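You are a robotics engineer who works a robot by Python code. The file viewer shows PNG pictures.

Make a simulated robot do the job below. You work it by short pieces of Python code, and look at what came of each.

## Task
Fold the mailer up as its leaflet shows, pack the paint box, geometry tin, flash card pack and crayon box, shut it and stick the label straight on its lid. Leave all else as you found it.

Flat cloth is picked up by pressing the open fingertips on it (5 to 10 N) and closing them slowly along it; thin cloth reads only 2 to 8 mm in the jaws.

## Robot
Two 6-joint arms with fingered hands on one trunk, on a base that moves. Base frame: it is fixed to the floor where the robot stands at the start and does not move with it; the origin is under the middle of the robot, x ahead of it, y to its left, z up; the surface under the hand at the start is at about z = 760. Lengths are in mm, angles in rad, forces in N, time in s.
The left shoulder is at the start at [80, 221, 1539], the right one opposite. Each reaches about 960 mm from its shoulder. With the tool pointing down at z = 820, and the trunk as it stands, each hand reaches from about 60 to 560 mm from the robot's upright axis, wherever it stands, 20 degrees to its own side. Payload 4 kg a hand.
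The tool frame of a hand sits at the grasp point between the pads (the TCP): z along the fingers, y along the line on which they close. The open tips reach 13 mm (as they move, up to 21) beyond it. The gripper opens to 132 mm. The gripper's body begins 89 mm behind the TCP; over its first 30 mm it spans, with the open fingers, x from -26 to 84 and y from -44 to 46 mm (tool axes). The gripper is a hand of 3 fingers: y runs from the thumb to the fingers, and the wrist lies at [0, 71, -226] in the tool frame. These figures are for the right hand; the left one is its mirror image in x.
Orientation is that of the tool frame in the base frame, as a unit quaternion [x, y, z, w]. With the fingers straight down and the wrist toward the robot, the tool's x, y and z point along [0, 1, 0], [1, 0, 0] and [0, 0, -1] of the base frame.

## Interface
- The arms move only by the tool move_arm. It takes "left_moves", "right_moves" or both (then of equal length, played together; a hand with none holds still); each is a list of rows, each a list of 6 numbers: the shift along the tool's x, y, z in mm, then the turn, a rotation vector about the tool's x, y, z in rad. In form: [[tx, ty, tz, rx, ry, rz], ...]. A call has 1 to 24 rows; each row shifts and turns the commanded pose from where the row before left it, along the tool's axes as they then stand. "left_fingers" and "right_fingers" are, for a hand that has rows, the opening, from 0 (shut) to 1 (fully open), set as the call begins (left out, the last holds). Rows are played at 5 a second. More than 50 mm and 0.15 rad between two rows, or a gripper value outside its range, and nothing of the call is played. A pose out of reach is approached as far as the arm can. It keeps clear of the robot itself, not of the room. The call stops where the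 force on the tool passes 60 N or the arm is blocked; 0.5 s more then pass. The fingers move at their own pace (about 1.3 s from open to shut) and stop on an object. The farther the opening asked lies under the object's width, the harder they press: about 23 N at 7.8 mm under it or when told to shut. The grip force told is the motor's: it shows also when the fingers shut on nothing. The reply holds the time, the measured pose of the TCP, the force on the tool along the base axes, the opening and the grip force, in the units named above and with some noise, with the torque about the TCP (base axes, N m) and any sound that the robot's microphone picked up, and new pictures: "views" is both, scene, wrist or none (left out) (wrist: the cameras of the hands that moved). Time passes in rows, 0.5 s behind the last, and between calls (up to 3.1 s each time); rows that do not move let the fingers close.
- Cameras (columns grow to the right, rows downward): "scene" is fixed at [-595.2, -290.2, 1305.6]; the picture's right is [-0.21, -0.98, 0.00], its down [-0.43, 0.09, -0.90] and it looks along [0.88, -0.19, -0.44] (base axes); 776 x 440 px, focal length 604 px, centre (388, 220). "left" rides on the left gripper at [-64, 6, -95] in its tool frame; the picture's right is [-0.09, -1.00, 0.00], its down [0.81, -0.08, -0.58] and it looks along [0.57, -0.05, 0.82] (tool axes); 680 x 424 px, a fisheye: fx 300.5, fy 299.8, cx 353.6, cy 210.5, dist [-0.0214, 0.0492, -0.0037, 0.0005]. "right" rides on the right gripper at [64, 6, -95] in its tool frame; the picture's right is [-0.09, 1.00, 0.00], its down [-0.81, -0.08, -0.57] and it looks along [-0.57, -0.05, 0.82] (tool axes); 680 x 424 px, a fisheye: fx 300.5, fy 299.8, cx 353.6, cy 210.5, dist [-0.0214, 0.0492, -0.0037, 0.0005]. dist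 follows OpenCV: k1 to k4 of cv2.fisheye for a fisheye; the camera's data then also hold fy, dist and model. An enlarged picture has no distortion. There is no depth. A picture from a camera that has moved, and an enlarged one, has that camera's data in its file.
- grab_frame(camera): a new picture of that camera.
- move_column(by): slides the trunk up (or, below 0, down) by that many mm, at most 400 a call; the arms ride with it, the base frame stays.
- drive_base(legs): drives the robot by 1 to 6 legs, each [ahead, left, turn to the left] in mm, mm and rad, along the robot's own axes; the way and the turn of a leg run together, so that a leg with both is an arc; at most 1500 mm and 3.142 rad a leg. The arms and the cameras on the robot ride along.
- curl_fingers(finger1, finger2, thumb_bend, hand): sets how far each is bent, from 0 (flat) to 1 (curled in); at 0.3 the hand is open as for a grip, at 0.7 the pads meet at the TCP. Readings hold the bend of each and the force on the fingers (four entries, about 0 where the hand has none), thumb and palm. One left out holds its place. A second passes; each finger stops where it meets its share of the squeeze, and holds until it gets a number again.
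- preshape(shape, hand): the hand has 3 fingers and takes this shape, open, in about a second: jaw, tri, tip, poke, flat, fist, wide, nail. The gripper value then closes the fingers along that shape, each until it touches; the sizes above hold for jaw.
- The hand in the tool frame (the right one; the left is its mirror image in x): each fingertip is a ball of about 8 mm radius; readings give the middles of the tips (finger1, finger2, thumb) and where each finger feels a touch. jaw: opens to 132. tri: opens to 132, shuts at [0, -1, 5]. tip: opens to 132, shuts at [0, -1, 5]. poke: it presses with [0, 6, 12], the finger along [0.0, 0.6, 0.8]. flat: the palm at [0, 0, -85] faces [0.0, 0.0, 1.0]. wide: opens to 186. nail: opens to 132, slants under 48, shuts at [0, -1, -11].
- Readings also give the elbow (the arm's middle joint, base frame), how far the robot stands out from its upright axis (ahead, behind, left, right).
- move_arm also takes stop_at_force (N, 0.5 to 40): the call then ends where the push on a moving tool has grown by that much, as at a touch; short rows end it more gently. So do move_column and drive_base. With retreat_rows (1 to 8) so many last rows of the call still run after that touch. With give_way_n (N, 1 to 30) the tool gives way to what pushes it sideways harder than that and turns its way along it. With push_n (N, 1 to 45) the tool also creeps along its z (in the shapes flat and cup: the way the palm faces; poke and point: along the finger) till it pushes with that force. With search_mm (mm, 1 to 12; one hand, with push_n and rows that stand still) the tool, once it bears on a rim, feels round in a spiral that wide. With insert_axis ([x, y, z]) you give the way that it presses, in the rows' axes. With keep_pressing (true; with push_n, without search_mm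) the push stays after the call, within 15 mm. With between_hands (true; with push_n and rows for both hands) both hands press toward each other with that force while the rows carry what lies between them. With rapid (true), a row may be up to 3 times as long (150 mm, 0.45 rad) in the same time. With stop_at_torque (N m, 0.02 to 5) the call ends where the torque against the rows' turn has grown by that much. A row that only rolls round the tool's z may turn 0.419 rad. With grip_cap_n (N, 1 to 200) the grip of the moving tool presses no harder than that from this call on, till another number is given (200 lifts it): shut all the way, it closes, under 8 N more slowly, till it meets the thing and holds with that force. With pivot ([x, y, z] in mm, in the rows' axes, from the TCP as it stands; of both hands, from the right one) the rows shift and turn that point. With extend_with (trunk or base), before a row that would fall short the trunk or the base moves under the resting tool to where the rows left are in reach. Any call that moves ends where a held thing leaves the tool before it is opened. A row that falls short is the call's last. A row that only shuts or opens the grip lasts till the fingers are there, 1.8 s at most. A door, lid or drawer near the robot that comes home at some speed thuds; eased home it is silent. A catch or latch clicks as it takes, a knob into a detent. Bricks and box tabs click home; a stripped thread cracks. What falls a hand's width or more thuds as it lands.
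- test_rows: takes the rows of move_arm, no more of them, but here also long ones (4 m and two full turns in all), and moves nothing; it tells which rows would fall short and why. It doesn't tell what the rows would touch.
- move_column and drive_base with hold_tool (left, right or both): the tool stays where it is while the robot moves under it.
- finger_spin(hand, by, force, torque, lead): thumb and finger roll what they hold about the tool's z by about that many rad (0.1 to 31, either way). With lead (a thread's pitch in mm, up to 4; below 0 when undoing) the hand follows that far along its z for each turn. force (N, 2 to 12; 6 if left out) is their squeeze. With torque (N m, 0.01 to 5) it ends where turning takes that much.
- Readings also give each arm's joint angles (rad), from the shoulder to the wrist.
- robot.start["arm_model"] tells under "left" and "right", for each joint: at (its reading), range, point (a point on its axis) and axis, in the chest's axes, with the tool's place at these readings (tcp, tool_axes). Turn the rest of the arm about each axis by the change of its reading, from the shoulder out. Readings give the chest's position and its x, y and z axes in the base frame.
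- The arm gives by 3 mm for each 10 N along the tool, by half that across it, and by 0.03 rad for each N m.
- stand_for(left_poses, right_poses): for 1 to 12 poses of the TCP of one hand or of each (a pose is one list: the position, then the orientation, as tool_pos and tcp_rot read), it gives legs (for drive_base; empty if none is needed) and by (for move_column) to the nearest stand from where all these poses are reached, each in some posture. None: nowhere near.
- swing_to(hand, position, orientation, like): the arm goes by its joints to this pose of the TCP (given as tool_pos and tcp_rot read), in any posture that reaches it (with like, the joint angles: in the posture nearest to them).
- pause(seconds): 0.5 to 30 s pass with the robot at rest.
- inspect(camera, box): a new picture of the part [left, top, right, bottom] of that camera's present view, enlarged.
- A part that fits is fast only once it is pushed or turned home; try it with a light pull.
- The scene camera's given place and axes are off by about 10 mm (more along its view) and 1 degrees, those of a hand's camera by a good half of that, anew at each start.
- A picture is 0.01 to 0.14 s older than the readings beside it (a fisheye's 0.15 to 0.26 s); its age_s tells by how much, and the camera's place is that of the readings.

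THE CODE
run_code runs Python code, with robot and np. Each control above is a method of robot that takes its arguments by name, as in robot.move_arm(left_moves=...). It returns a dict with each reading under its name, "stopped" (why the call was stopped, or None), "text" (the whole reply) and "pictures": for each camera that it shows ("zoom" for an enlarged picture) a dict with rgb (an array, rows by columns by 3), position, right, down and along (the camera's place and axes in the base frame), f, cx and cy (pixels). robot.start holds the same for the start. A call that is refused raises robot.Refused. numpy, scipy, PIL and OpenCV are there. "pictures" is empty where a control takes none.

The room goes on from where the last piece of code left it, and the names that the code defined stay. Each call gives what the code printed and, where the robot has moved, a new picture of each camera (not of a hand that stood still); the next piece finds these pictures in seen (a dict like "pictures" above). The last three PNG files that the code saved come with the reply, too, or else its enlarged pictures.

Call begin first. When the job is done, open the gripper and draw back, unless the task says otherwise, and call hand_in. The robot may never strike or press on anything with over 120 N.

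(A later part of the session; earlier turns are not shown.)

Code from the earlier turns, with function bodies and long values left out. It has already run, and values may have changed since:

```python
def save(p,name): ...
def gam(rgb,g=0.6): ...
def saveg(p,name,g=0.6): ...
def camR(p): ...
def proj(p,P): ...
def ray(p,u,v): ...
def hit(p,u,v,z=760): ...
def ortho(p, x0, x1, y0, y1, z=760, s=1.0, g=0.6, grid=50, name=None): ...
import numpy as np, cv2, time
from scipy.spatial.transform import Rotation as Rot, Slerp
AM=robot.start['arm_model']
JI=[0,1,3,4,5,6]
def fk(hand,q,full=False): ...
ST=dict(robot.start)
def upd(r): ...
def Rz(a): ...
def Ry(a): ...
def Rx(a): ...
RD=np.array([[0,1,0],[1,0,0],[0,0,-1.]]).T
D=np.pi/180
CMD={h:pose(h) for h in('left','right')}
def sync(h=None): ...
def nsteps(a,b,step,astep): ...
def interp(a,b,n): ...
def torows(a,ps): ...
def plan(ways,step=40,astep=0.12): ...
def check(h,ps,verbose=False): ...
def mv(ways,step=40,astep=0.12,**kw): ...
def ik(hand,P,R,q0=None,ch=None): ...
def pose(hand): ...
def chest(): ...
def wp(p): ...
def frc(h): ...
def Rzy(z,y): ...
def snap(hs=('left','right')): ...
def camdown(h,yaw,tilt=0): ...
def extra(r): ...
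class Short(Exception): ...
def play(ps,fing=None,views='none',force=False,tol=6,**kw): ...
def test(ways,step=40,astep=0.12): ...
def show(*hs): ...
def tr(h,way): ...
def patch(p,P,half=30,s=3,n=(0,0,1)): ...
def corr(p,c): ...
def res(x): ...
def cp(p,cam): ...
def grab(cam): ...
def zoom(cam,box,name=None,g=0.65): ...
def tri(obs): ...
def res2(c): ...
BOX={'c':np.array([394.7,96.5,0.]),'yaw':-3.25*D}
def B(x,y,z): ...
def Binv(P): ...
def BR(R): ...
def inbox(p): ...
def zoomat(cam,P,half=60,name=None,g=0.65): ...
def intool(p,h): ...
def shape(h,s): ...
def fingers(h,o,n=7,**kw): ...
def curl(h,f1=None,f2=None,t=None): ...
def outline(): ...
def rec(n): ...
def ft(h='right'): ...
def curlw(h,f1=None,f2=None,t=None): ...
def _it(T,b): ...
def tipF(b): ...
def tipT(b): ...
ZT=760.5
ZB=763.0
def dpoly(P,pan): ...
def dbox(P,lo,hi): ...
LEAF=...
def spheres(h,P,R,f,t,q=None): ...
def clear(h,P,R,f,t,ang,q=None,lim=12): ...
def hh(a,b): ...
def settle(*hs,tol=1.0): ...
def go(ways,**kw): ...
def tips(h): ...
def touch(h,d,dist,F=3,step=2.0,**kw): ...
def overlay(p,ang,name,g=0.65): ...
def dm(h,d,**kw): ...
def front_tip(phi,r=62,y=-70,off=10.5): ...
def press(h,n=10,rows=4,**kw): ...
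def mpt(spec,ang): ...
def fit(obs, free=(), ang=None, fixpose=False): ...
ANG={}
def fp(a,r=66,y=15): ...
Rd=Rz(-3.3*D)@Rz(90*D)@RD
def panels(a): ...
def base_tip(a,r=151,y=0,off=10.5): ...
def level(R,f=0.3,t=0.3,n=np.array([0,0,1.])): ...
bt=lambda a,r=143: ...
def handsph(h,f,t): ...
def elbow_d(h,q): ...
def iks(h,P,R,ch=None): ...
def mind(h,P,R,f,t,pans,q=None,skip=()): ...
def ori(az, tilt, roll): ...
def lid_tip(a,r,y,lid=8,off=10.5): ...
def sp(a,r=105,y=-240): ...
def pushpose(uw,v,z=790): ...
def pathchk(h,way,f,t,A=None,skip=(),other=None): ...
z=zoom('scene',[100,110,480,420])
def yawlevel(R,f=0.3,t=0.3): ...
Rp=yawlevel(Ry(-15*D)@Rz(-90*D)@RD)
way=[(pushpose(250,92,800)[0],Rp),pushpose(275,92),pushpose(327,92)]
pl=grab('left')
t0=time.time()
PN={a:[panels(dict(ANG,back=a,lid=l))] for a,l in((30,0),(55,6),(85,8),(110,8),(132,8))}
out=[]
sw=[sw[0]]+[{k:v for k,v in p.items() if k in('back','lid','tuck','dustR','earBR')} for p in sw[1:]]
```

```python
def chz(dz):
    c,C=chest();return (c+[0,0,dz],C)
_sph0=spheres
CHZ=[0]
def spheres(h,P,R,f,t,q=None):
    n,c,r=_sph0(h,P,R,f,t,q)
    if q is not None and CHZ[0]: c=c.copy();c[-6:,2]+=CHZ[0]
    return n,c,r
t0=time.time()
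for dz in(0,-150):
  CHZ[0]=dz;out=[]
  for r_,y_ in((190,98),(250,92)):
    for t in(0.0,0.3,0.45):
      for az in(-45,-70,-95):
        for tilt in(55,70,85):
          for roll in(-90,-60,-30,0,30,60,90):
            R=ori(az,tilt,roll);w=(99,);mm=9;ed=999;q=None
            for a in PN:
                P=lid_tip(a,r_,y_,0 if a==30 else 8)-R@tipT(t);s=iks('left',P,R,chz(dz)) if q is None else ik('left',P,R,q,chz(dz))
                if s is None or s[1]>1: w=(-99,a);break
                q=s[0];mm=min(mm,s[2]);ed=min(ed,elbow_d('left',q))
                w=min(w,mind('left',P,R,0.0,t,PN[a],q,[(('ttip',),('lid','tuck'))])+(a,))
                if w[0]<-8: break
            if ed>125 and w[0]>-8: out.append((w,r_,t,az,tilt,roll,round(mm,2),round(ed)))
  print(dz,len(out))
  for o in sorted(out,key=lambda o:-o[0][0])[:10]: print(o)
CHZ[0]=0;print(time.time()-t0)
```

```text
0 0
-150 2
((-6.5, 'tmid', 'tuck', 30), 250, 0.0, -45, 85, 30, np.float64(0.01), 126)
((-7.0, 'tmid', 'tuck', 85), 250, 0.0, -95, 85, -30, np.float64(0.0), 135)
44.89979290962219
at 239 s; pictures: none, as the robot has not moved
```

```python
lib=r'''
def _prep(h):
    m=AM[h];q=np.array(m['at'],float).copy();q[0]=0;q[4]=0;q[5]=0;q[6]=0
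    P,A,pts,ax=fk(h,q,True)
    S=pts[1];E=pts[2];W=pts[4]
    a1=np.arctan2(E[0]-S[0],-(E[2]-S[2]));a2=np.arctan2(W[0]-E[0],-(W[2]-E[2]))
    return dict(S=S,L1=np.hypot(*(E-S)[[0,2]]),L2=np.hypot(*(W-E)[[0,2]]),o1=a1-q[1],o2=a2-a1-q[3],wt=A.T@(W-P),A=A,ax=ax,q=q,s0=np.sign(ax[0][2]))
KP={h:_prep(h) for h in('left','right')}
def ikv(h,P,R,dz=0,du=0):
    # P (N,3), R (N,3,3) -> q (N,6), margin, elbow distance, elbow, wrist  (usual posture)
    k=KP[h];c,C=chest();c=c+[du,0,dz];P=(P-c)@C;R=C.T@R
    W=P+R@k['wt'];d=W-k['S'];az=np.arctan2(d[:,1],d[:,0]);rho=np.hypot(d[:,0],d[:,1]);L=np.hypot(rho,d[:,2])
    ce=(L**2-k['L1']**2-k['L2']**2)/(2*k['L1']*k['L2']);e=np.arccos(np.clip(ce,-1,1))
    a1=np.arctan2(rho,-d[:,2])-np.arctan2(k['L2']*np.sin(e),k['L1']+k['L2']*np.cos(e))
    q0=az*k['s0'];q1=a1-k['o1'];q3=e-k['o2']
    R3=(Rot.from_rotvec(np.outer(az,[0,0,1]))*Rot.from_rotvec(np.outer(q1+q3-k['q'][1]-k['q'][3],[0,-1,0]))).as_matrix()
    M=np.transpose(R3,(0,2,1))@R@k['A'].T
    x=k['ax'][3];y=k['ax'][4]-x*(k['ax'][4]@x);y/=np.linalg.norm(y);F=np.array([x,y,np.cross(x,y)]).T
    s6=k['ax'][5]@x;b0=np.arctan2(-(k['ax'][5]@F[:,2]),s6) if s6>0 else np.arctan2((k['ax'][5]@F[:,2]),-s6)
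    N=F.T@M@F@Ry(b0)
    b=-np.arccos(np.clip(N[:,0,0],-1,1));sb=np.sin(b)
    q4=np.arctan2(N[:,1,0]/sb,-N[:,2,0]/sb);q6=np.arctan2(N[:,0,1]/sb,N[:,0,2]/sb)*np.sign(s6);q5=b-b0
    q=np.c_[q0,q1,q3,q4,q5,q6];rg=np.array(AM[h]['range'])[JI]
    mg=np.minimum(q-rg[:,0],rg[:,1]-q).min(1);mg=np.where(ce>1,-1,mg);mg=np.minimum(mg,np.abs(q5)-0.1)
    E=k['S']+k['L1']*np.c_[np.sin(a1)*np.cos(az),np.sin(a1)*np.sin(az),-np.cos(a1)]
    ed=np.hypot(np.maximum(0,E[:,0]+85),np.maximum(0,np.abs(E[:,1])-95))
    return q,mg,ed,E@C.T+c,W@C.T+c
def clearv(h,P,R,f,t,pans,E,W,skip=(),other=None,boxes=()):
    n,c,r=handsph(h,f,t);n=np.array(list(n)+['arm']*6);r=np.r_[r,[78,60,55,50,50,50]]
    c=P[:,None]+np.einsum('nij,kj->nki',R,c);u=np.linspace(0,1,7)[:-1]
    c=np.concatenate([c,E[:,None]+(W-E)[:,None]*u[None,:,None]],1);N,K=c.shape[:2];c=c.reshape(-1,3);cb=(c-BOX['c'])@Rz(BOX['yaw'])
    ds={}
    for pn in pans:
        for k,v in pn.items():
            d=dpoly(cb,v);ds[k]=np.minimum(ds[k],d) if k in ds else d
    ds['TABLE']=dbox(c,[271,-640,700],[885,660,ZT]);ds['LEAF']=dpoly(c,LEAF)-10;ds['DISP']=dbox(c,[315,-385,760],[472,-245,840])-5;ds['WALL']=np.minimum(885-c[:,0],655-c[:,1])-10
    for i,(lo,hi) in enumerate(boxes): ds['BX%d'%i]=dbox(c,lo,hi)
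    if other is not None:
        ds['OTHER']=np.min([np.linalg.norm(c-o,axis=1)-ro for o,ro in zip(other[1][::2],other[2][::2])],0)-10
    best=np.full(N,99.);who=np.full(N,'',object)
    for k,d in ds.items():
        d=d.reshape(N,K)-r
        for parts,ks in skip:
            if k in ks: d=np.where(np.isin(n,parts)[None],99,d)
        i=d.argmin(1);m=d.min(1);b=m<best;best[b]=m[b];who[b]=[a+'-'+k for a in n[i[b]]]
    return best,who
def origrid(azs,tilts,rolls):
    G=[(a,t,r) for a in azs for t in tilts for r in rolls]
    return G,np.array([ori(*g) for g in G])
def other_sph(o):
    b=ST[o+'_bend'];return spheres(o,*pose(o),min(b[0],.72),min(b[2],.72),np.array(ST[o+'_joint angles']))
def dpsearch(h,keys,G,Rs,f,t,tl,skip,dz=0,du=0,maxrot=35,other=None,cap=20,boxes=(),quiet=False):
    # keys: [(tip position, [panels])]; tl: tool point, or function of (Rs,key index)
    sc=[];inf=[]
    for i,(X,pn) in enumerate(keys):
        P=X-(tl(Rs,i) if callable(tl) else Rs@tl);q,mg,ed,E,W=ikv(h,P,Rs,dz,du);ok=(mg>0.04)&(ed>126)
        s=np.full(len(Rs),-99.);who=np.full(len(Rs),'',object)
        if ok.any():
            c,w=clearv(h,P[ok],Rs[ok],f,t,pn,E[ok],W[ok],skip,other,boxes);s[ok]=np.minimum(np.minimum(c,cap),mg[ok]*100+0);who[ok]=w
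        sc.append(s);inf.append((who,mg,ed,q,P))
    Q=Rot.from_matrix(Rs).as_quat();A=2*np.arccos(np.clip(np.abs(Q@Q.T),0,1))/D
    val=sc[0].copy();cost=np.zeros(len(Rs));bp=[]
    for i in range(1,len(keys)):
        dq=np.abs(inf[i][3][None,:,3:]-inf[i-1][3][:,None,3:]).max(2)
        v=np.where((A<=maxrot)&(dq<1.3),np.minimum(val[:,None],sc[i][None]),-99);cs=cost[:,None]+A**2/400+(cap-sc[i][None])*0.05
        j=(v-0.5*cs).argmax(0);ar=np.arange(len(Rs));val=v[j,ar];cost=cs[j,ar];bp.append(j)
    j=int((val-0.5*cost).argmax());path=[j]
    for b in bp[::-1]: path.append(int(b[path[-1]]))
    path=path[::-1]
    if not quiet:
        for i,j in enumerate(path): print(i,G[j],round(sc[i][j],1),inf[i][0][j],'mg %.2f ed %d'%(inf[i][1][j],inf[i][2][j]),inf[i][3][j].round(2))
    return [(inf[i][4][j],Rs[j]) for i,j in enumerate(path)],val[path[-1]]
'''
open('lib12.py','w').write(lib);exec(lib)
for h in('left','right'):
    P,R=pose(h);print(ikv(h,P[None],R[None])[0],np.array(ST[h+'_joint angles'])[JI])
G,Rs=origrid(range(-135,1,15),range(40,101,15),range(-135,136,22));print(len(G))
AS=[30,45,60,80,100,118,132]
t0=time.time()
for dz in(0,-120):
  for r_,y_,t in((200,98,0.0),(200,98,0.3)):
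    keys=[(lid_tip(a,r_,y_,0 if a==30 else 8),[panels(dict(ANG,back=a,lid=0 if a==30 else 8))]) for a in AS]
    print(dz,r_,t);dpsearch('left',keys,G,Rs,0.0,t,tipT(t),[(('ttip',),('lid',))],dz=dz,boxes=[([500,280,760],[810,620,790])])
print(time.time()-t0)
```

```text
[[ 0.576  0.011  1.705  0.887 -1.662  0.87 ]] [ 0.586  0.005  1.716  0.89  -1.67   0.864]
[[-0.873 -0.127  1.332  0.44  -0.529  2.129]] [-0.887 -0.131  1.344  0.421 -0.527  2.157]
650
0 200 0.0
0 (0, 70, 19) -0.2 tmid-lid mg 0.68 ed 363 [ 0.01  0.39  0.91  0.32 -0.78  0.01]
1 (0, 70, 19) -1.8 tmid-lid mg 0.91 ed 305 [ 0.01  0.21  1.33  0.26 -1.01  0.1 ]
2 (0, 70, 19) -4.5 tmid-lid mg 0.87 ed 264 [ 0.02  0.09  1.58  0.25 -1.13  0.13]
3 (0, 40, 19) -3.6 palm-tuck mg 0.24 ed 326 [ 0.01  0.28  1.52  0.21 -1.77  0.28]
4 (0, 40, 19) 6.3 tmid-lid mg 0.19 ed 265 [ 0.02  0.09  1.75  0.22 -1.82  0.29]
5 (0, 40, 19) 12.1 tmid-lid mg 0.23 ed 213 [ 0.02 -0.07  1.87  0.21 -1.77  0.27]
6 (0, 40, 19) 13.5 ttip-dustL mg 0.32 ed 181 [ 0.02 -0.18  1.89  0.21 -1.69  0.25]
0 200 0.3
0 (-45, 40, -47) -0.5 tmid-lid mg 0.80 ed 370 [-0.14  0.45  0.85 -0.37 -0.9  -1.12]
1 (-45, 40, -47) -2.2 tmid-lid mg 0.86 ed 313 [-0.16  0.27  1.29 -0.32 -1.15 -1.21]
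2 (-45, 40, -47) -5.0 tmid-lid mg 0.73 ed 275 [-0.17  0.14  1.55 -0.31 -1.28 -1.24]
3 (-90, 40, -3) -2.8 tprox-tuck mg 0.24 ed 325 [-0.03  0.28  1.52 -0.   -1.76 -1.59]
4 (-90, 40, -3) 5.6 tmid-lid mg 0.19 ed 265 [-0.03  0.1   1.75 -0.   -1.82 -1.59]
5 (-90, 40, -3) 11.0 tmid-lid mg 0.23 ed 215 [-0.04 -0.07  1.87 -0.   -1.77 -1.58]
6 (-90, 40, -3) 13.5 ttip-dustL mg 0.32 ed 184 [-0.04 -0.18  1.9  -0.   -1.69 -1.58]
-120 200 0.0
0 (-60, 40, -69) -0.3 tmid-lid mg 0.83 ed 296 [-0.12  0.21  1.46 -0.13 -0.93 -1.87]
1 (-45, 40, -91) 0.1 tmid-lid mg 0.75 ed 234 [-0.19  0.01  1.74 -0.34 -0.85 -1.82]
2 (-30, 40, -113) -0.1 tmid-lid mg 0.65 ed 195 [-0.29 -0.15  1.87 -0.65 -0.75 -1.71]
3 (-30, 55, -113) -0.3 tmid-lid mg 0.43 ed 173 [-0.34 -0.38  1.97 -1.05 -0.53 -1.16]
4 (-30, 70, -113) -1.0 tmid-lid mg 0.50 ed 198 [-0.47 -0.54  1.89 -1.85 -0.6  -0.17]
5 (-30, 85, -113) -1.9 tmid-lid mg 0.60 ed 231 [-0.68 -0.55  1.64 -2.17 -1.02  0.36]
6 (-30, 100, -113) -2.4 tmid-lid mg 0.53 ed 231 [-0.87 -0.41  1.25 -2.22 -1.47  0.67]
-120 200 0.3
0 (-30, 40, -91) -0.7 tmid-lid mg 0.75 ed 282 [-0.23  0.18  1.41 -0.66 -0.85 -1.38]
1 (-15, 40, -113) -0.2 tmid-lid mg 0.83 ed 239 [-0.33  0.05  1.64 -0.91 -0.93 -1.39]
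2 (-15, 55, -113) -0.2 tmid-lid mg 0.71 ed 198 [-0.37 -0.14  1.76 -1.19 -0.81 -1.  ]
3 (-15, 70, -113) -0.5 tmid-lid mg 0.74 ed 185 [-0.47 -0.32  1.81 -1.61 -0.84 -0.44]
4 (-15, 85, -113) -1.0 tmid-lid mg 0.73 ed 206 [-0.63 -0.42  1.68 -1.95 -1.11  0.08]
5 (-15, 100, -113) -1.4 tmid-lid mg 0.50 ed 217 [-0.79 -0.37  1.37 -2.09 -1.51  0.45]
6 (-15, 100, -113) -3.7 tmid-lid mg 0.31 ed 234 [-0.99 -0.37  1.26 -1.97 -1.7   0.48]
8.519150257110596
at 239 s; pictures: none, as the robot has not moved
```

```python
src=open('lib12.py').read()
src=src.replace("if k in ks: d=np.where(np.isin(n,parts)[None],99,d)\n        i=d.argmin(1)","if k in ks: d=np.where(np.isin(n,parts)[None],np.where(d>-1.5,d+16,d*3),d)\n        i=d.argmin(1)")
open('lib12.py','w').write(src);exec(src)
SK=lambda *ks:[(('ttip','tmid'),ks)]
ITEMS=[([500,280,760],[810,620,790]),([330,530,760],[520,640,790])]
for dz in(0,-120):
  for r_,y_,t in((200,98,0.0),(200,98,0.3),(250,92,0.3),(250,92,0.45)):
    keys=[(lid_tip(a,r_,y_,0 if a==30 else 8),[panels(dict(ANG,back=a,lid=0 if a==30 else 8))]) for a in AS]
    print(dz,r_,t);dpsearch('left',keys,G,Rs,0.0,t,tipT(t),SK('lid','tuck'),dz=dz,boxes=ITEMS)
```

```text
0 200 0.0
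0 (0, 55, 41) -22.1 ttip-lid mg 0.47 ed 439 [ 0.12  0.63  0.51  0.63 -0.9   0.04]
1 (0, 40, 41) -23.4 ttip-lid mg 0.65 ed 424 [ 0.11  0.58  0.83  0.46 -1.36  0.35]
2 (-30, 40, 63) -17.1 tmid-lid mg 0.43 ed 450 [ 0.21  0.65  0.69  0.65 -1.58  0.07]
3 (-30, 40, 63) 2.1 tmid-dustL mg 0.22 ed 371 [ 0.24  0.38  1.2   0.66 -1.79  0.19]
4 (-30, 40, 63) 7.9 tmid-dustL mg 0.14 ed 306 [ 0.27  0.19  1.47  0.67 -1.87  0.21]
5 (-30, 40, 63) 11.6 ttip-dustL mg 0.14 ed 253 [ 0.31  0.03  1.59  0.65 -1.87  0.15]
6 (-30, 40, 63) 12.4 ttip-dustL mg 0.18 ed 220 [ 0.35 -0.06  1.61  0.63 -1.83  0.08]
0 200 0.3
0 (-75, 40, -47) -22.2 ttip-lid mg 0.69 ed 379 [-0.02  0.45  0.85  0.03 -0.79 -1.96]
1 (-90, 40, -25) -23.7 ttip-lid mg 0.74 ed 378 [-0.01  0.45  1.09  0.05 -1.26 -1.92]
2 (-120, 55, -3) -0.8 tmid-dustL mg 0.46 ed 455 [ 0.07  0.7   0.72  0.23 -1.54 -2.23]
3 (-120, 55, -3) 8.0 tmid-dustL mg 0.22 ed 381 [ 0.08  0.44  1.23  0.24 -1.79 -2.18]
4 (-120, 55, -3) 12.4 ttip-dustL mg 0.13 ed 317 [ 0.1   0.24  1.52  0.24 -1.87 -2.17]
5 (-120, 55, -3) 13.2 ttip-dustL mg 0.15 ed 264 [ 0.11  0.08  1.66  0.24 -1.86 -2.19]
6 (-120, 55, -3) 13.5 ttip-dustL mg 0.21 ed 228 [ 0.12 -0.03  1.69  0.23 -1.79 -2.22]
0 250 0.3
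0 (-75, 40, -47) -22.2 ttip-tuck mg 0.63 ed 423 [-0.03  0.61  0.67  0.03 -0.76 -1.95]
1 (-90, 40, -25) -23.7 ttip-tuck mg 0.68 ed 404 [-0.02  0.54  1.06  0.04 -1.32 -1.9 ]
2 (-120, 55, -3) -0.8 tprox-tuck mg 0.37 ed 465 [ 0.06  0.74  0.78  0.24 -1.64 -2.19]
3 (-120, 55, -3) 8.9 tprox-tuck mg 0.09 ed 384 [ 0.07  0.45  1.35  0.25 -1.92 -2.14]
4 (-105, 55, -25) 15.3 tprox-tuck mg 0.23 ed 247 [ 0.18  0.02  1.89  0.4  -1.77 -2.21]
5 (-105, 55, -25) 17.0 ttip-tuck mg 0.29 ed 178 [ 0.23 -0.18  2.01  0.4  -1.72 -2.28]
6 (-105, 55, -25) 17.0 ttip-tuck mg 0.40 ed 134 [ 0.27 -0.32  2.02  0.4  -1.61 -2.37]
0 250 0.45
0 (-75, 40, -91) -23.9 tmid-tuck mg 0.24 ed 456 [ 0.11  0.7   0.28  1.37 -0.42  2.38]
1 (-90, 55, -91) -14.6 tmid-tuck mg 0.43 ed 414 [ 0.26  0.52  0.7   1.27 -0.96  2.57]
2 (-105, 55, -91) 12.6 tprox-tuck mg 0.40 ed 404 [ 0.3   0.48  0.88  1.16 -1.28  2.61]
3 (-105, 55, -91) 17.0 ttip-tuck mg 0.23 ed 313 [ 0.36  0.2   1.37  1.12 -1.42  2.78]
4 (-105, 55, -91) 17.0 ttip-tuck mg 0.23 ed 235 [ 0.44 -0.02  1.62  1.12 -1.51  2.77]
5 (-105, 55, -91) 17.0 ttip-tuck mg 0.35 ed 176 [ 0.54 -0.18  1.69  1.13 -1.56  2.65]
6 (-105, 55, -91) 17.0 ttip-tuck mg 0.42 ed 145 [ 0.63 -0.26  1.65  1.11 -1.59  2.5 ]
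-120 200 0.0
0 (-60, 40, -69) -18.6 ttip-lid mg 0.83 ed 296 [-0.12  0.21  1.46 -0.13 -0.93 -1.87]
1 (-45, 40, -91) -18.1 ttip-lid mg 0.75 ed 234 [-0.19  0.01  1.74 -0.34 -0.85 -1.82]
2 (-30, 55, -113) -18.4 ttip-lid mg 0.35 ed 184 [-0.27 -0.2   1.76 -1.03 -0.45 -1.18]
3 (-30, 70, -113) -18.1 ttip-lid mg 0.35 ed 172 [-0.33 -0.38  1.8  -1.82 -0.45 -0.24]
4 (-30, 85, -113) -18.2 ttip-lid mg 0.58 ed 191 [-0.47 -0.47  1.67 -2.28 -0.8   0.4 ]
5 (-30, 85, -135) -18.5 ttip-lid mg 0.09 ed 178 [-0.37 -0.47  1.39 -2.77 -1.09  0.55]
6 (-30, 100, -135) -18.8 ttip-lid mg 0.20 ed 191 [-0.54 -0.25  0.89 -2.66 -1.64  0.68]
-120 200 0.3
0 (-75, 100, -47) -15.7 tmid-lid mg 0.13 ed 422 [ 0.32  0.54  0.5   1.51 -1.04 -2.87]
1 (-90, 100, -47) -11.5 tmid-lid mg 0.29 ed 419 [ 0.37  0.52  0.72  1.32 -1.35 -2.71]
2 (-105, 100, -47) -11.1 tprox-dustL mg 0.25 ed 443 [ 0.39  0.6   0.68  1.24 -1.61 -2.75]
3 (-105, 85, -47) -3.8 tprox-dustL mg 0.28 ed 342 [ 0.4   0.28  1.43  1.05 -1.72 -2.5 ]
4 (-105, 85, -47) 2.6 tmid-dustL mg 0.20 ed 282 [ 0.47  0.11  1.65  1.07 -1.8  -2.49]
5 (-105, 85, -47) 4.1 tmid-dustL mg 0.16 ed 231 [ 0.54 -0.03  1.75  1.06 -1.85 -2.57]
6 (-105, 85, -47) 5.0 tmid-dustL mg 0.15 ed 199 [ 0.6  -0.12  1.75  1.04 -1.86 -2.67]
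-120 250 0.3
0 (-105, 55, -47) -23.6 tmid-tuck mg 0.26 ed 478 [ 0.16  0.77  0.65  0.62 -1.18 -2.74]
1 (-120, 70, -47) -9.7 tmid-tuck mg 0.06 ed 509 [ 0.24  0.89  0.51  0.83 -1.52 -2.94]
2 (-120, 70, -47) 11.8 tprox-tuck mg 0.25 ed 447 [ 0.26  0.63  1.1   0.84 -1.76 -2.71]
3 (-105, 70, -47) 12.6 tprox-tuck mg 0.21 ed 336 [ 0.33  0.27  1.75  0.86 -1.8  -2.37]
4 (-105, 70, -47) 12.3 ttip-tuck mg 0.12 ed 265 [ 0.4   0.06  2.01  0.89 -1.88 -2.37]
5 (-105, 70, -47) 10.7 ttip-tuck mg 0.11 ed 192 [ 0.49 -0.13  2.13  0.89 -1.9  -2.49]
6 (-105, 70, -47) 12.8 ttip-tuck mg 0.13 ed 140 [ 0.57 -0.27  2.14  0.87 -1.88 -2.64]
-120 250 0.45
0 (-75, 85, -47) 2.4 tprox-dustL mg 0.35 ed 448 [ 0.24  0.64  0.56  1.18 -0.89 -2.65]
1 (-90, 70, -47) 12.3 tmid-dustL mg 0.62 ed 408 [ 0.24  0.5   1.17  0.76 -1.32 -2.38]
2 (-105, 70, -47) 17.0 ttip-tuck mg 0.42 ed 412 [ 0.27  0.51  1.26  0.82 -1.59 -2.52]
3 (-105, 70, -47) 16.8 tmid-dustL mg 0.26 ed 348 [ 0.31  0.3   1.65  0.84 -1.75 -2.41]
4 (-105, 70, -47) 15.7 tmid-dustL mg 0.17 ed 275 [ 0.38  0.09  1.92  0.87 -1.84 -2.41]
5 (-105, 70, -47) 14.2 tmid-dustL mg 0.15 ed 205 [ 0.47 -0.1   2.05  0.88 -1.85 -2.51]
6 (-105, 70, -47) 12.7 tmid-dustL mg 0.18 ed 155 [ 0.54 -0.24  2.06  0.86 -1.83 -2.65]
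at 239 s; pictures: none, as the robot has not moved
```

```python
for dz in(-80,-120):
    out=[]
    Gh=[];Ph=[];Rh=[]
    for f in(0.3,):
      for x,y in((0,-225),(0,-245),(0,-265),(-10,-200)):
        for az in(30,60,90,120):
          for tilt in(0,10,20,30,40):
            for hd in(0,-20,20,180,160,200):
                R=level(ori(az,tilt,hd-az),f,f)
                Gh.append((x,y,az,tilt,hd));Rh.append(R);Ph.append(B(x,y,ZB+8)-R@tipT(f)+R@[0,tipT(f)[1],0]*[1,1,0])
    Ph=np.array(Ph);Rh=np.array(Rh);q,mg,ed,E,W=ikv('right',Ph,Rh,dz);ok=np.where((mg>0.08)&(ed>126))[0]
    c,w=clearv('right',Ph[ok],Rh[ok],.3,.3,sw,E[ok],W[ok],[(('ftip','ttip','fmid','tmid'),('base','sideR','inR','stripR','TABLE'))])
    print(dz)
    for i in np.argsort(-c)[:6]: print(Gh[ok[i]],round(c[i],1),w[i],round(mg[ok[i]],2),q[ok[i]].round(2))
G,Rs=origrid(range(-120,-59,8),range(56,97,8),range(-80,-9,10))
for dz in(-80,-120):
    keys=[(lid_tip(a,250,95,0 if a==30 else 8),[panels(dict(ANG,back=a,lid=0 if a==30 else 8))]) for a in AS]
    print(dz);dpsearch('left',keys,G,Rs,0.0,.5,tipT(.5),SK('lid','tuck'),dz=dz,boxes=ITEMS)
```

```text
Traceback (most recent call last):
  File "code59", line 10, in <module>
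    R=level(ori(az,tilt,hd-az),f,f)
  File "code41", line 6, in level
    return R@Rx(brentq(g,-0.7,0.7))
                ~~~~~~^^^^^^^^^^^^
ValueError: f(a) and f(b) must have different signs
at 239 s; pictures: none, as the robot has not moved
```

```python
for dz in(-80,-120):
    Gh=[];Ph=[];Rh=[]
    for f in(0.3,):
      for x,y in((0,-225),(0,-245),(0,-265),(-10,-200)):
          for lean in(0,10,20,30,40):
            for hd in(0,-20,-40,20,180,160,200,220):
                s_=1 if abs(hd)<90 else -1
                R=level(BR(Rz(hd*D)@Rx(s_*lean*D)@RD),f,f)
                Gh.append((x,y,lean,hd));Rh.append(R);Ph.append(B(x,y,ZB+8)-R@tipT(f)+R@[0,tipT(f)[1],0]*[1,1,0])
    Ph=np.array(Ph);Rh=np.array(Rh);q,mg,ed,E,W=ikv('right',Ph,Rh,dz);ok=np.where((mg>0.08)&(ed>126))[0]
    c,w=clearv('right',Ph[ok],Rh[ok],.3,.3,sw,E[ok],W[ok],[(('ftip','ttip','fmid','tmid'),('base','sideR','inR','stripR','TABLE'))])
    print(dz)
    for i in np.argsort(-c)[:8]: print(Gh[ok[i]],round(c[i],1),w[i],round(mg[ok[i]],2),q[ok[i]].round(2))
G,Rs=origrid(range(-120,-59,8),range(56,97,8),range(-80,-9,10))
for dz in(-80,-120):
    keys=[(lid_tip(a,250,95,0 if a==30 else 8),[panels(dict(ANG,back=a,lid=0 if a==30 else 8))]) for a in AS]
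    print(dz);dpsearch('left',keys,G,Rs,0.0,.5,tipT(.5),SK('lid','tuck'),dz=dz,boxes=ITEMS)
```

```text
-80
(0, -265, 0, 160) 12.4 cam-DISP 0.57 [-0.17 -0.15  1.59 -0.43 -0.87 -2.43]
(0, -265, 0, 200) 11.9 cam-DISP 0.31 [-0.02 -0.16  1.6   0.29 -0.8   2.69]
(0, -245, 30, -40) 11.6 fprox-DISP 0.24 [ 0.22 -0.03  1.39  0.7  -1.77  0.3 ]
(0, -245, 0, 180) 10.0 cam-dustR 0.1 [-0.16 -0.16  1.6  -0.15 -0.76 -2.9 ]
(0, -245, 20, -40) 7.9 cam-dustR 0.19 [ 0.14  0.02  1.39  0.62 -1.82  0.47]
(0, -245, 0, 200) 6.6 ttip-earBR 0.23 [-0.08 -0.16  1.6   0.23 -0.78  2.77]
(0, -245, 40, -40) 5.4 palm-DISP 0.28 [ 0.3  -0.06  1.36  0.8  -1.73  0.12]
(0, -225, 40, -40) 5.4 tprox-earFR 0.32 [ 0.24 -0.08  1.37  0.82 -1.68  0.16]
-120
(0, -265, 0, 160) 12.4 cam-DISP 0.51 [-0.17 -0.17  1.73 -0.4  -0.98 -2.49]
(0, -265, 0, 200) 11.9 cam-DISP 0.27 [-0.02 -0.18  1.74  0.26 -0.91  2.73]
(0, -245, 30, -40) 11.6 fprox-DISP 0.15 [ 0.22 -0.06  1.54  0.72 -1.86  0.39]
(0, -245, 20, -40) 7.9 cam-dustR 0.09 [ 0.14 -0.01  1.53  0.64 -1.92  0.55]
(0, -245, 0, 200) 6.6 ttip-earBR 0.19 [-0.08 -0.18  1.74  0.21 -0.89  2.81]
(0, -245, 40, -40) 5.4 palm-DISP 0.2 [ 0.3  -0.1   1.52  0.82 -1.81  0.21]
(0, -225, 40, -40) 5.4 tprox-earFR 0.24 [ 0.24 -0.11  1.53  0.84 -1.77  0.25]
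(0, -225, 30, -40) 5.0 cam-dustR 0.18 [ 0.16 -0.07  1.55  0.74 -1.82  0.43]
-80
0 (-64, 80, -50) -1.0 tprox-dustL mg 0.43 ed 412 [ 0.19  0.52  0.66  1.13 -0.64 -2.57]
1 (-80, 72, -50) 9.3 tmid-dustL mg 0.62 ed 380 [ 0.24  0.41  1.15  0.79 -1.1  -2.38]
2 (-88, 64, -50) 13.5 tmid-dustL mg 0.65 ed 352 [ 0.24  0.32  1.46  0.66 -1.35 -2.36]
3 (-96, 56, -50) 17.0 ttip-tuck mg 0.42 ed 305 [ 0.24  0.18  1.79  0.58 -1.58 -2.41]
4 (-104, 56, -50) 17.0 ttip-tuck mg 0.30 ed 252 [ 0.31  0.03  1.97  0.65 -1.71 -2.55]
5 (-104, 56, -50) 16.9 tmid-dustL mg 0.32 ed 180 [ 0.38 -0.17  2.09  0.67 -1.69 -2.65]
6 (-104, 56, -50) 15.3 tmid-dustL mg 0.22 ed 130 [ 0.45 -0.31  2.1   0.68 -1.63 -2.79]
-120
0 (-80, 72, -50) 8.6 tmid-dustL mg 0.41 ed 452 [ 0.22  0.65  0.65  0.91 -0.91 -2.59]
1 (-88, 64, -50) 13.0 tmid-dustL mg 0.62 ed 400 [ 0.22  0.48  1.23  0.66 -1.28 -2.38]
2 (-96, 56, -50) 17.0 ttip-tuck mg 0.49 ed 377 [ 0.2   0.4   1.52  0.57 -1.52 -2.41]
3 (-104, 56, -50) 17.0 ttip-tuck mg 0.28 ed 338 [ 0.25  0.28  1.78  0.64 -1.73 -2.47]
4 (-104, 56, -50) 17.0 ttip-tuck mg 0.20 ed 266 [ 0.31  0.07  2.05  0.67 -1.8  -2.47]
5 (-104, 56, -50) 16.9 tmid-dustL mg 0.22 ed 192 [ 0.38 -0.14  2.18  0.68 -1.78 -2.57]
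6 (-104, 56, -50) 15.3 tmid-dustL mg 0.29 ed 136 [ 0.45 -0.29  2.2   0.69 -1.72 -2.71]
at 239 s; pictures: none, as the robot has not moved
```

```python
RHo=level(BR(Rz(-40*D)@Rx(28*D)@RD));PHo=B(0,-243,ZB+8)-RHo@tipT(.3)+RHo@[0,-75,0]*[1,1,0]
way=[(CMD['right'][0]+[-10,0,120],None),([330,-100,960],BR(Rz(-60*D)@Rx(28*D)@RD))]
if pathchk('right',way,.3,.3): mv({'right':way},tol=14)
r=upd(robot.move_column(by=-120,hold_tool='left'));extra(r);sync();show()
way=[(PHo+[0,0,60],RHo),(PHo+[0,0,8],RHo)]
if pathchk('right',way,.3,.3):
    go({'right':way});touch('right',[0,0,-1],20,F=3);press('right',18);show('right');print([Binv(t).round(0) for t in tips('right')])
```

```text
right clear (25.2, 'ftip', 'front', '1/14') other (132, 'wrist', 'arm') elbow 133 margin 0.36 err 0 ok
left P [480.6 377.  991.6] z [ 0.57  0.   -0.82] y [0.01 1.   0.01] F [0.8 0.3 0.5] open 131.6 grip 0.1 ff [0.1, 0.1, 0.1, 0.0, 0.1, 0.1] q [ 0.58  0.07  1.99  0.95 -1.88  1.14]
right P [ 329.6 -101.8  837.8] z [ 0.4   0.24 -0.88] y [ 0.5  -0.87 -0.01] F [ 0.5  0.  -0.3] open 130.7 grip 0.0 ff [0.0, 0.1, 0.0, 0.0, 0.0, 0.1] q [ 0.06 -0.39  2.    0.84 -1.65  0.87]
right clear (-7.6, 'ttip', 'earFR', '2/7') other (323, 'arm', 'arm') elbow 147 margin 0.02 err 0 ok
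  ! stopped in row 7 (right hand): the force on the tool changed by as much as was asked; the commanded pose now lies on the row's line, as far along as the tool got
STOP: stopped in row 7 (right hand): the force on the tool changed by as much as was asked; the commanded pose now lies on the row's line, as far along as the tool got
right P [ 411.2 -152.5  773.9] z [ 0.34  0.32 -0.88] y [ 0.75 -0.66  0.05] F [-3.1 -3.  15. ] open 131.4 grip 0.1 ff [0.1, 9.3, 0.0, 0.1, 6.0, 0.0] q [ 0.19 -0.05  1.53  0.7  -1.85  0.42]
[array([  65., -284.,  779.]), array([  53., -301.,  769.]), array([ -54., -193.,  766.])]
at 250 s; pictures: scene, right
```

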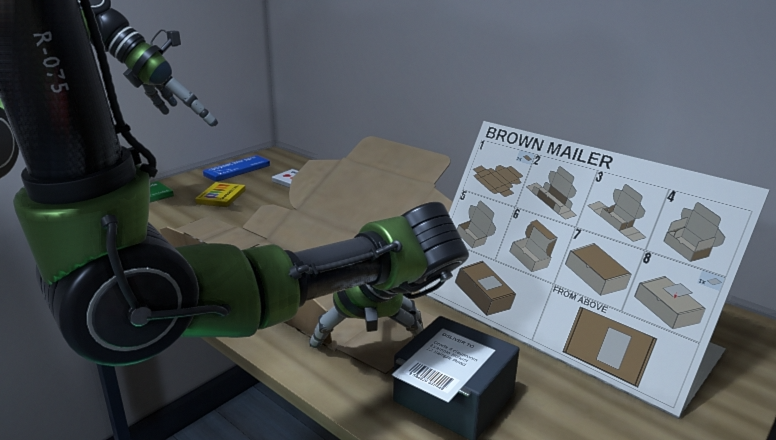

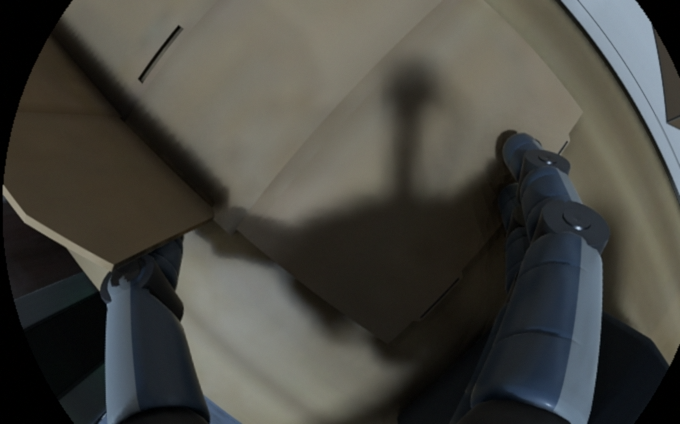

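```python
def pathchk(h,way,f,t,A=None,skip=(),minclear=3,minother=10):
    ps=plan({h:way},15,0.08)[h];q=np.array(ST[h+'_joint angles']);pn=[panels(ANG if A is None else A)];w=(99,);ed=999;mm=9;hd=(999,);er=0
    so=other_sph('left' if h=='right' else 'right')
    for i,(P,R) in enumerate(ps):
        q,e,m=ik(h,P,R,q);er=max(er,e);mm=min(mm,m);ed=min(ed,elbow_d(h,q))
        w=min(w,mind(h,P,R,f,t,pn,q,skip)+('%d/%d'%(i+1,len(ps)),));hd=min(hd,hh(spheres(h,P,R,f,t,q),so))
    t_=tr(h,way);ok=t_=='ok' and er<3 and w[0]>=minclear and hd[0]>=minother
    print(h,'OK' if ok else 'NOT RUN','clear',w,'other',hd,'elbow',round(ed),'margin',round(mm,2),'err',round(er),t_)
    return ok
def safe(h,way,f=None,t=None,**kw):
    b=ST[h+'_bend'];f=min(b[0],.72) if f is None else f;t=min(b[2],.72) if t is None else t
    mk={k:kw.pop(k) for k in list(kw) if k in('A','skip','minclear','minother')}
    if not pathchk(h,way,f,t,**mk): raise Short('path refused')
    return go({h:way},**kw)
sync('right');P0,R0=CMD['right']
way=[(P0+[0,0,25],R0),(P0+[-5,-15,70],Ry(-6*D)@R0),(P0+[-5,-15,170],Ry(-20*D)@R0)]
print(tr('right',way));mv({'right':way},tol=14)
pl=grab('left');overlay(pl,ANG,'o1.png');
```

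```text
ok
at 251 s; pictures: scene, right, o1.png
```

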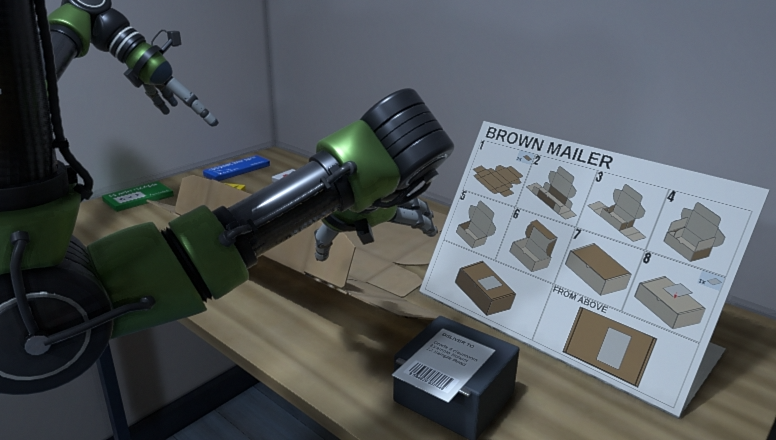

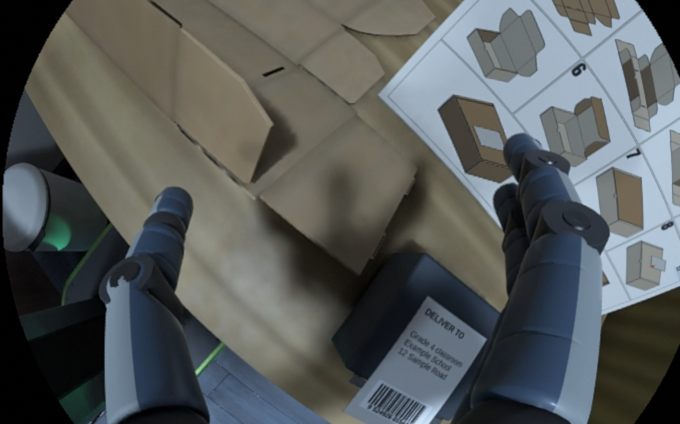

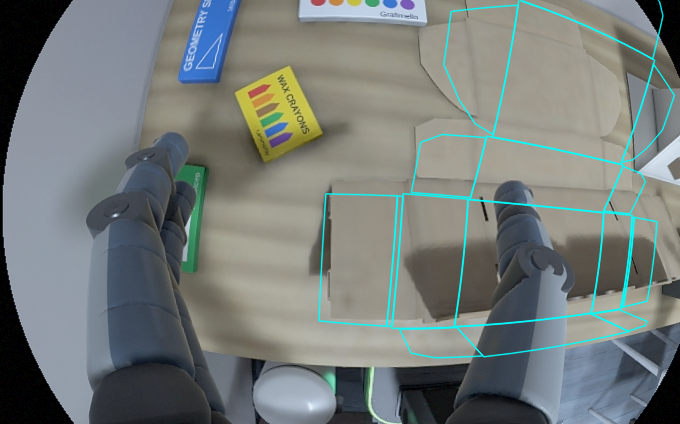

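```python
pr=cp(seen['right'],'right');ANG['back']=0;ANG['tip']=30
fit([(pr,('base',-122.5,126),(273,71)),(pr,('earBR',3,77),(354,103)),(pr,('earBR',65,77),(384,73)),(pr,('inR',76.5,83),(416,167)),(pr,('inR',-76.5,83),(361,275)),(pr,('earFR',3,77),(251,181)),(pr,('earFR',65,77),(272,126)),
(pl,('dustL',127,73.5),(420,27)),(pl,('dustL',70,73.5),(421,64)),(pl,('base',122.5,126),(485,209))],['tip','front'])
overlay(pl,ANG,'o1.png');overlay(pr,ANG,'o2.png');
```

```text
box [441.6  85.7] 3.3 {'tip': 32.1, 'front': 80.4} res [2.4 4.7 2.9 4.4 2.9 2.6 0.2 6.3 4.8 4.8]
at 251 s; pictures: o1.png, o2.png
```

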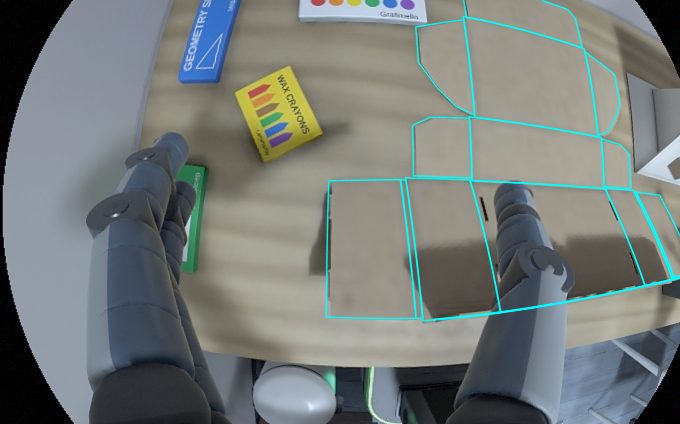

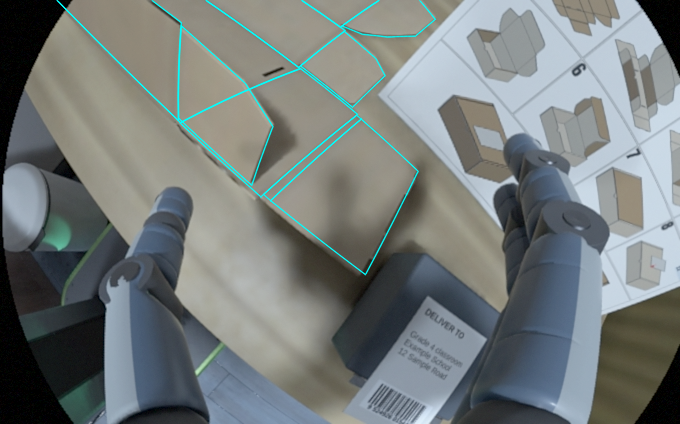

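```python
Rc=BR(Rz(-90*D)@RD)
def bpt(a,r,y=0): return base_tip(a,r,y,-9)
way=[([400,-60,1000],Rz(-70*D)@Ry(-10*D)@RD),(bpt(32,38)+[0,0,190],Rc),(bpt(32,38)+[0,0,25],Rc)]
safe('right',way,.3,.3)
mv({'right':[(B(50,0,ZB+16),Rc)]},step=3,stop_at_force=6);show('right')
ANG['tip']=0;ANG['back']=30;ANG['front']=86
Rd=Rz(4.6*D)@Rz(-90*D)@RD
way=[(B(-50,0,ZB+15.5),Rd),([375-65.5,105,ZB+15.5],Rd)]
print(tr('right',way))
mv({'right':way},step=5,stop_at_force=8);show('right')
BOX['c']=np.array([375.,100,0]);BOX['yaw']=0
mv({'right':[([350,102,ZB+16],Rd)]},step=10)
pl=grab('left');overlay(pl,ANG,'o1.png');
```

```text
right NOT RUN clear (10.0, 'ftip', 'base', '35/35') other (120, 'ttip', 'ttip') elbow 167 margin 0.0 err 34 row 4/15 joint 5 at its end (1 is at the shoulder) 5.0 P[ 403. -106.  976.] q[-0.12 -0.07  2.2   0.65 -2.01  1.33]
Traceback (most recent call last):
  File "code64", line 5, in <module>
    safe('right',way,.3,.3)
    ~~~~^^^^^^^^^^^^^^^^^^^
  File "code62", line 14, in safe
    if not pathchk(h,way,f,t,**mk): raise Short('path refused')
                                    ^^^^^^^^^^^^^^^^^^^^^^^^^^^
Short: path refused
at 251 s; pictures: scene
```

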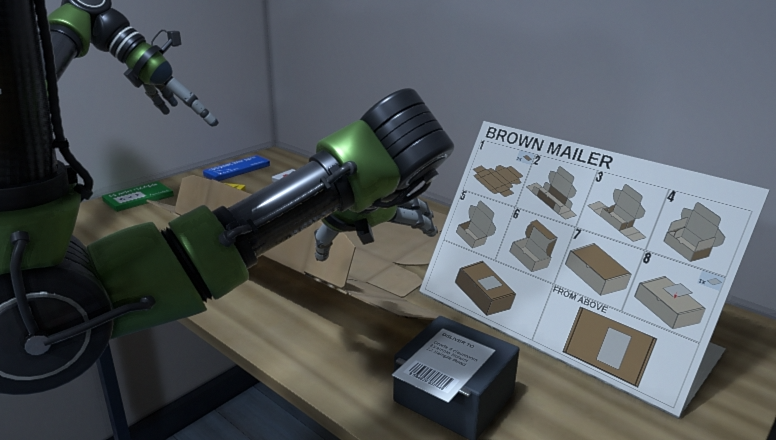

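```python
lib=r'''
def fkv(h,Q):
    m=AM[h];N=len(Q);R=np.tile(np.eye(3),(N,1,1));t=np.zeros((N,3));pts=[]
    for k,i in enumerate(JI):
        a=np.array(m['axis'][i]);a=a/np.linalg.norm(a);p=np.array(m['point'][i]);pts.append(R@p+t)
        Ri=Rot.from_rotvec(np.outer(Q[:,k]-m['at'][i],a)).as_matrix()
        t=np.einsum('nij,nj->ni',R,p-Ri@p)+t;R=R@Ri
    c,C=chest();P=R@np.array(m['tcp'])+t;A=R@np.array(m['tool_axes']).T
    E=pts[2];ed=np.hypot(np.maximum(0,E[:,0]+85),np.maximum(0,np.abs(E[:,1])-95))
    U,_,Vt=np.linalg.svd(C@A)
    return P@C.T+c,U@Vt,E@C.T+c,pts[4]@C.T+c,ed
OBST=[([500,280,760],[810,620,790]),([330,530,760],[520,640,790])]
def transit(h,goal,f=None,t=None,A=None,need=18,run=True,extra_boxes=(),step=40,astep=0.12,**kw):
    b=ST[h+'_bend'];f=min(b[0],.72) if f is None else f;t=min(b[2],.72) if t is None else t
    pn=[panels(ANG if A is None else A)];so=other_sph('left' if h=='right' else 'right');rg=np.array(AM[h]['range'])[JI]
    c,C=chest();bx=list(OBST)+list(extra_boxes)+[([c[0]-300,c[1]-130,0],[c[0]-40,c[1]+130,1700]),([c[0]-300,c[1]-130,c[2]-200],[c[0]+160,c[1]+130,1800])]
    def cl(Q):
        P,R,E,W,ed=fkv(h,Q);d,w=clearv(h,P,R,f,t,pn,E,W,(),so,bx[:-2])
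        d=np.minimum(d,np.min([dbox(X,*k) for k in bx[-2:] for X in(P,W)],0)-90)
        return d,w,ed,np.minimum(Q-rg[:,0],rg[:,1]-Q).min(1)
    q0=ikv(h,CMD[h][0][None],CMD[h][1][None])[0][0];q1=ikv(h,np.array(goal[0],float)[None],goal[1][None])[0][0]
    d,w,ed,mg=cl(np.array([q0,q1]))
    if mg[1]<0.02 or ed[1]<122 or d[1]<3 or ikv(h,np.array(goal[0],float)[None],goal[1][None])[1][0]<0: raise Short('goal bad: clear %.0f %s elbow %.0f margin %.2f q %s'%(d[1],w[1],ed[1],mg[1],q1.round(2)))
    W_=np.array([2,2,2,.8,1,.6])
    def free(a,b):
        n=int(np.abs((b-a)*W_).max()/0.03)+2;Q=np.linspace(a,b,n);dd,_,e,m=cl(Q)
        lim=np.minimum(need,np.minimum(d[0]-1.5+40*np.abs((Q-q0)*W_).max(1),d[1]-1.5+40*np.abs((Q-q1)*W_).max(1)))
        return (dd>=lim).all() and (e>=min(132,ed.min()-1)).all() and (m>=min(0.06,mg.min()-0.005)).all() and (Q[:,4]<-0.15).all()
    rng=np.random.default_rng(1);path=None
    if free(q0,q1): path=[q0,q1]
    else:
        T=[[q0],[q1]];Pa=[[-1],[-1]];lo=np.maximum(np.minimum(q0,q1)-[.6,.5,.6,.7,.6,.7],rg[:,0]+.06);hi=np.minimum(np.maximum(q0,q1)+[.6,.5,.7,.7,.6,.7],rg[:,1]-.06)
        for it in range(1500):
            k=it%2;x=rng.uniform(lo,hi);i=np.linalg.norm((np.array(T[k])-x)*W_,axis=1).argmin();a=T[k][i]
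            x=a+(x-a)*min(1,rng.uniform(0.15,0.7)/np.linalg.norm((x-a)*W_))
            if not free(a,x): continue
            T[k].append(x);Pa[k].append(i);j=np.linalg.norm((np.array(T[1-k])-x)*W_,axis=1).argmin()
            if free(x,T[1-k][j]):
                def ch(k,i):
                    o=[]
                    while i>=0: o.append(T[k][i]);i=Pa[k][i]
                    return o
                p=ch(k,len(T[k])-1)[::-1]+ch(1-k,j);path=p if k==0 else p[::-1];break
        if path is None: raise Short('no transit found; start %.0f %s goal %.0f %s'%(d[0],w[0],d[1],w[1]))
        path=[p for a,b in zip(path,path[1:]) for p in np.linspace(a,b,4)[:-1]]+[path[-1]]
        for it in range(40):
            if len(path)<3: break
            i,j=sorted(rng.choice(len(path),2,replace=False))
            if j>i+1 and free(path[i],path[j]): path=path[:i+1]+path[j:]
    Q=np.concatenate([np.linspace(a,b,int(np.abs(b-a).max()/0.01)+2)[1:] for a,b in zip(path,path[1:])]);Q=np.r_[q0[None],Q]
    P,R,_,_,_=fkv(h,Q);s=np.linspace(0,1,len(Q))[:,None]
    P=P+(1-s)*(CMD[h][0]-P[0])+s*(np.array(goal[0],float)-P[-1])
    ps=[];last=CMD[h]
    for i in range(1,len(Q)-1):
        if nsteps(last,(P[i+1],R[i+1]),step,astep)>1: ps+=interp(last,(P[i],R[i]),nsteps(last,(P[i],R[i]),48,0.145));last=ps[-1]
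    g=(np.array(goal[0],float),goal[1]);ps+=interp(last,g,nsteps(last,g,step,astep))
    a=CMD[h]
    sub=ps if len(ps)<=24 else [ps[int(round(i))] for i in np.linspace(0,len(ps)-1,24)]
    tx=robot.test_rows(**{h+'_moves':torows(a,sub)})['text']
    if 'every row' not in tx: raise Short('transit: '+tx[:300])
    print(h,'transit rows',len(ps),'legs',len(path)-1,'min clear %.0f'%cl(Q)[0].min())
    if run:
        r=play({h:ps},tol=16,force=True,**kw)
        if r['stopped']: raise Short('stopped')
        settle(h)
    return ps
'''
open('lib13.py','w').write(lib);exec(lib)
t0=time.time()
transit('right',(bpt(32,38)+[0,0,60],Rc));print(time.time()-t0)
safe('right',[(bpt(32,38)+[0,0,22],Rc)])
show('right')
```

```text
right transit rows 22 legs 3 min clear 24
11.814836978912354
right OK clear (7.5, 'ftip', 'base', '3/3') other (163, 'palm', 'ttip') elbow 323 margin 0.65 err 0 ok
right P [494.3  89.1 811.7] z [-0.01 -0.   -1.  ] y [ 0.05 -1.    0.  ] F [0.1 0.  0.2] open 130.5 grip 0.1 ff [0.0, 0.1, 0.1, 0.0, 0.0, 0.1] q [-0.45  0.38  1.17  0.66 -1.3   1.87]
at 260 s; pictures: scene, right
```

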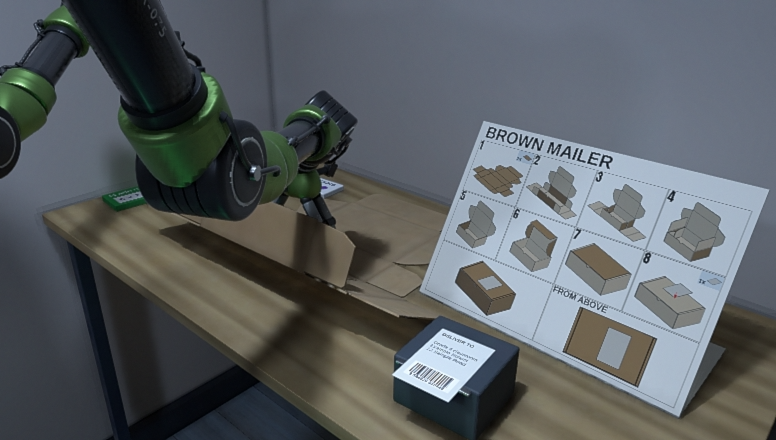

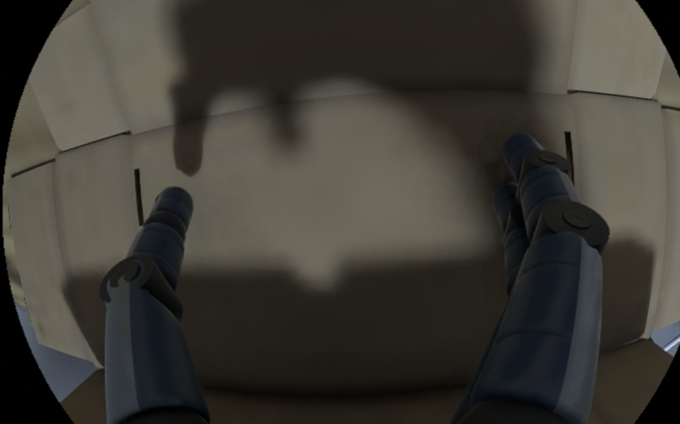

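```python
mv({'right':[(B(45,0,ZB+16),Rc)]},step=3,stop_at_force=6);show('right')
ANG['tip']=0;ANG['back']=30;ANG['front']=86
Rd=Rz(4.6*D)@Rz(-90*D)@RD
way=[(B(-50,0,ZB+15.5),Rd),([375-65.5,105,ZB+15.5],Rd)]
print(tr('right',way))
mv({'right':way},step=5,stop_at_force=8);show('right')
BOX['c']=np.array([375.,100,0]);BOX['yaw']=0
mv({'right':[([350,102,ZB+16],Rd)]},step=10)
pl=grab('left');overlay(pl,ANG,'o1.png');
```

```text
right P [485.2  88.3 778.8] z [-0.01 -0.01 -1.  ] y [ 0.05 -1.    0.01] F [-0.8 -0.5 -0.1] open 130.5 grip 0.0 ff [0.1, 0.1, 0.0, 0.1, 0.0, 0.0] q [-0.45  0.37  1.08  0.68 -1.22  1.82]
ok
right P [307.4 106.5 782.3] z [-0. -0. -1.] y [ 0.07 -1.    0.  ] F [ 0.5 -0.3 -0.5] open 131.3 grip 0.0 ff [0.0, 0.0, 0.0, 0.0, 0.4, 0.0] q [-0.71 -0.03  1.6   0.59 -1.18  2.09]
at 273 s; pictures: scene, right, o1.png
```

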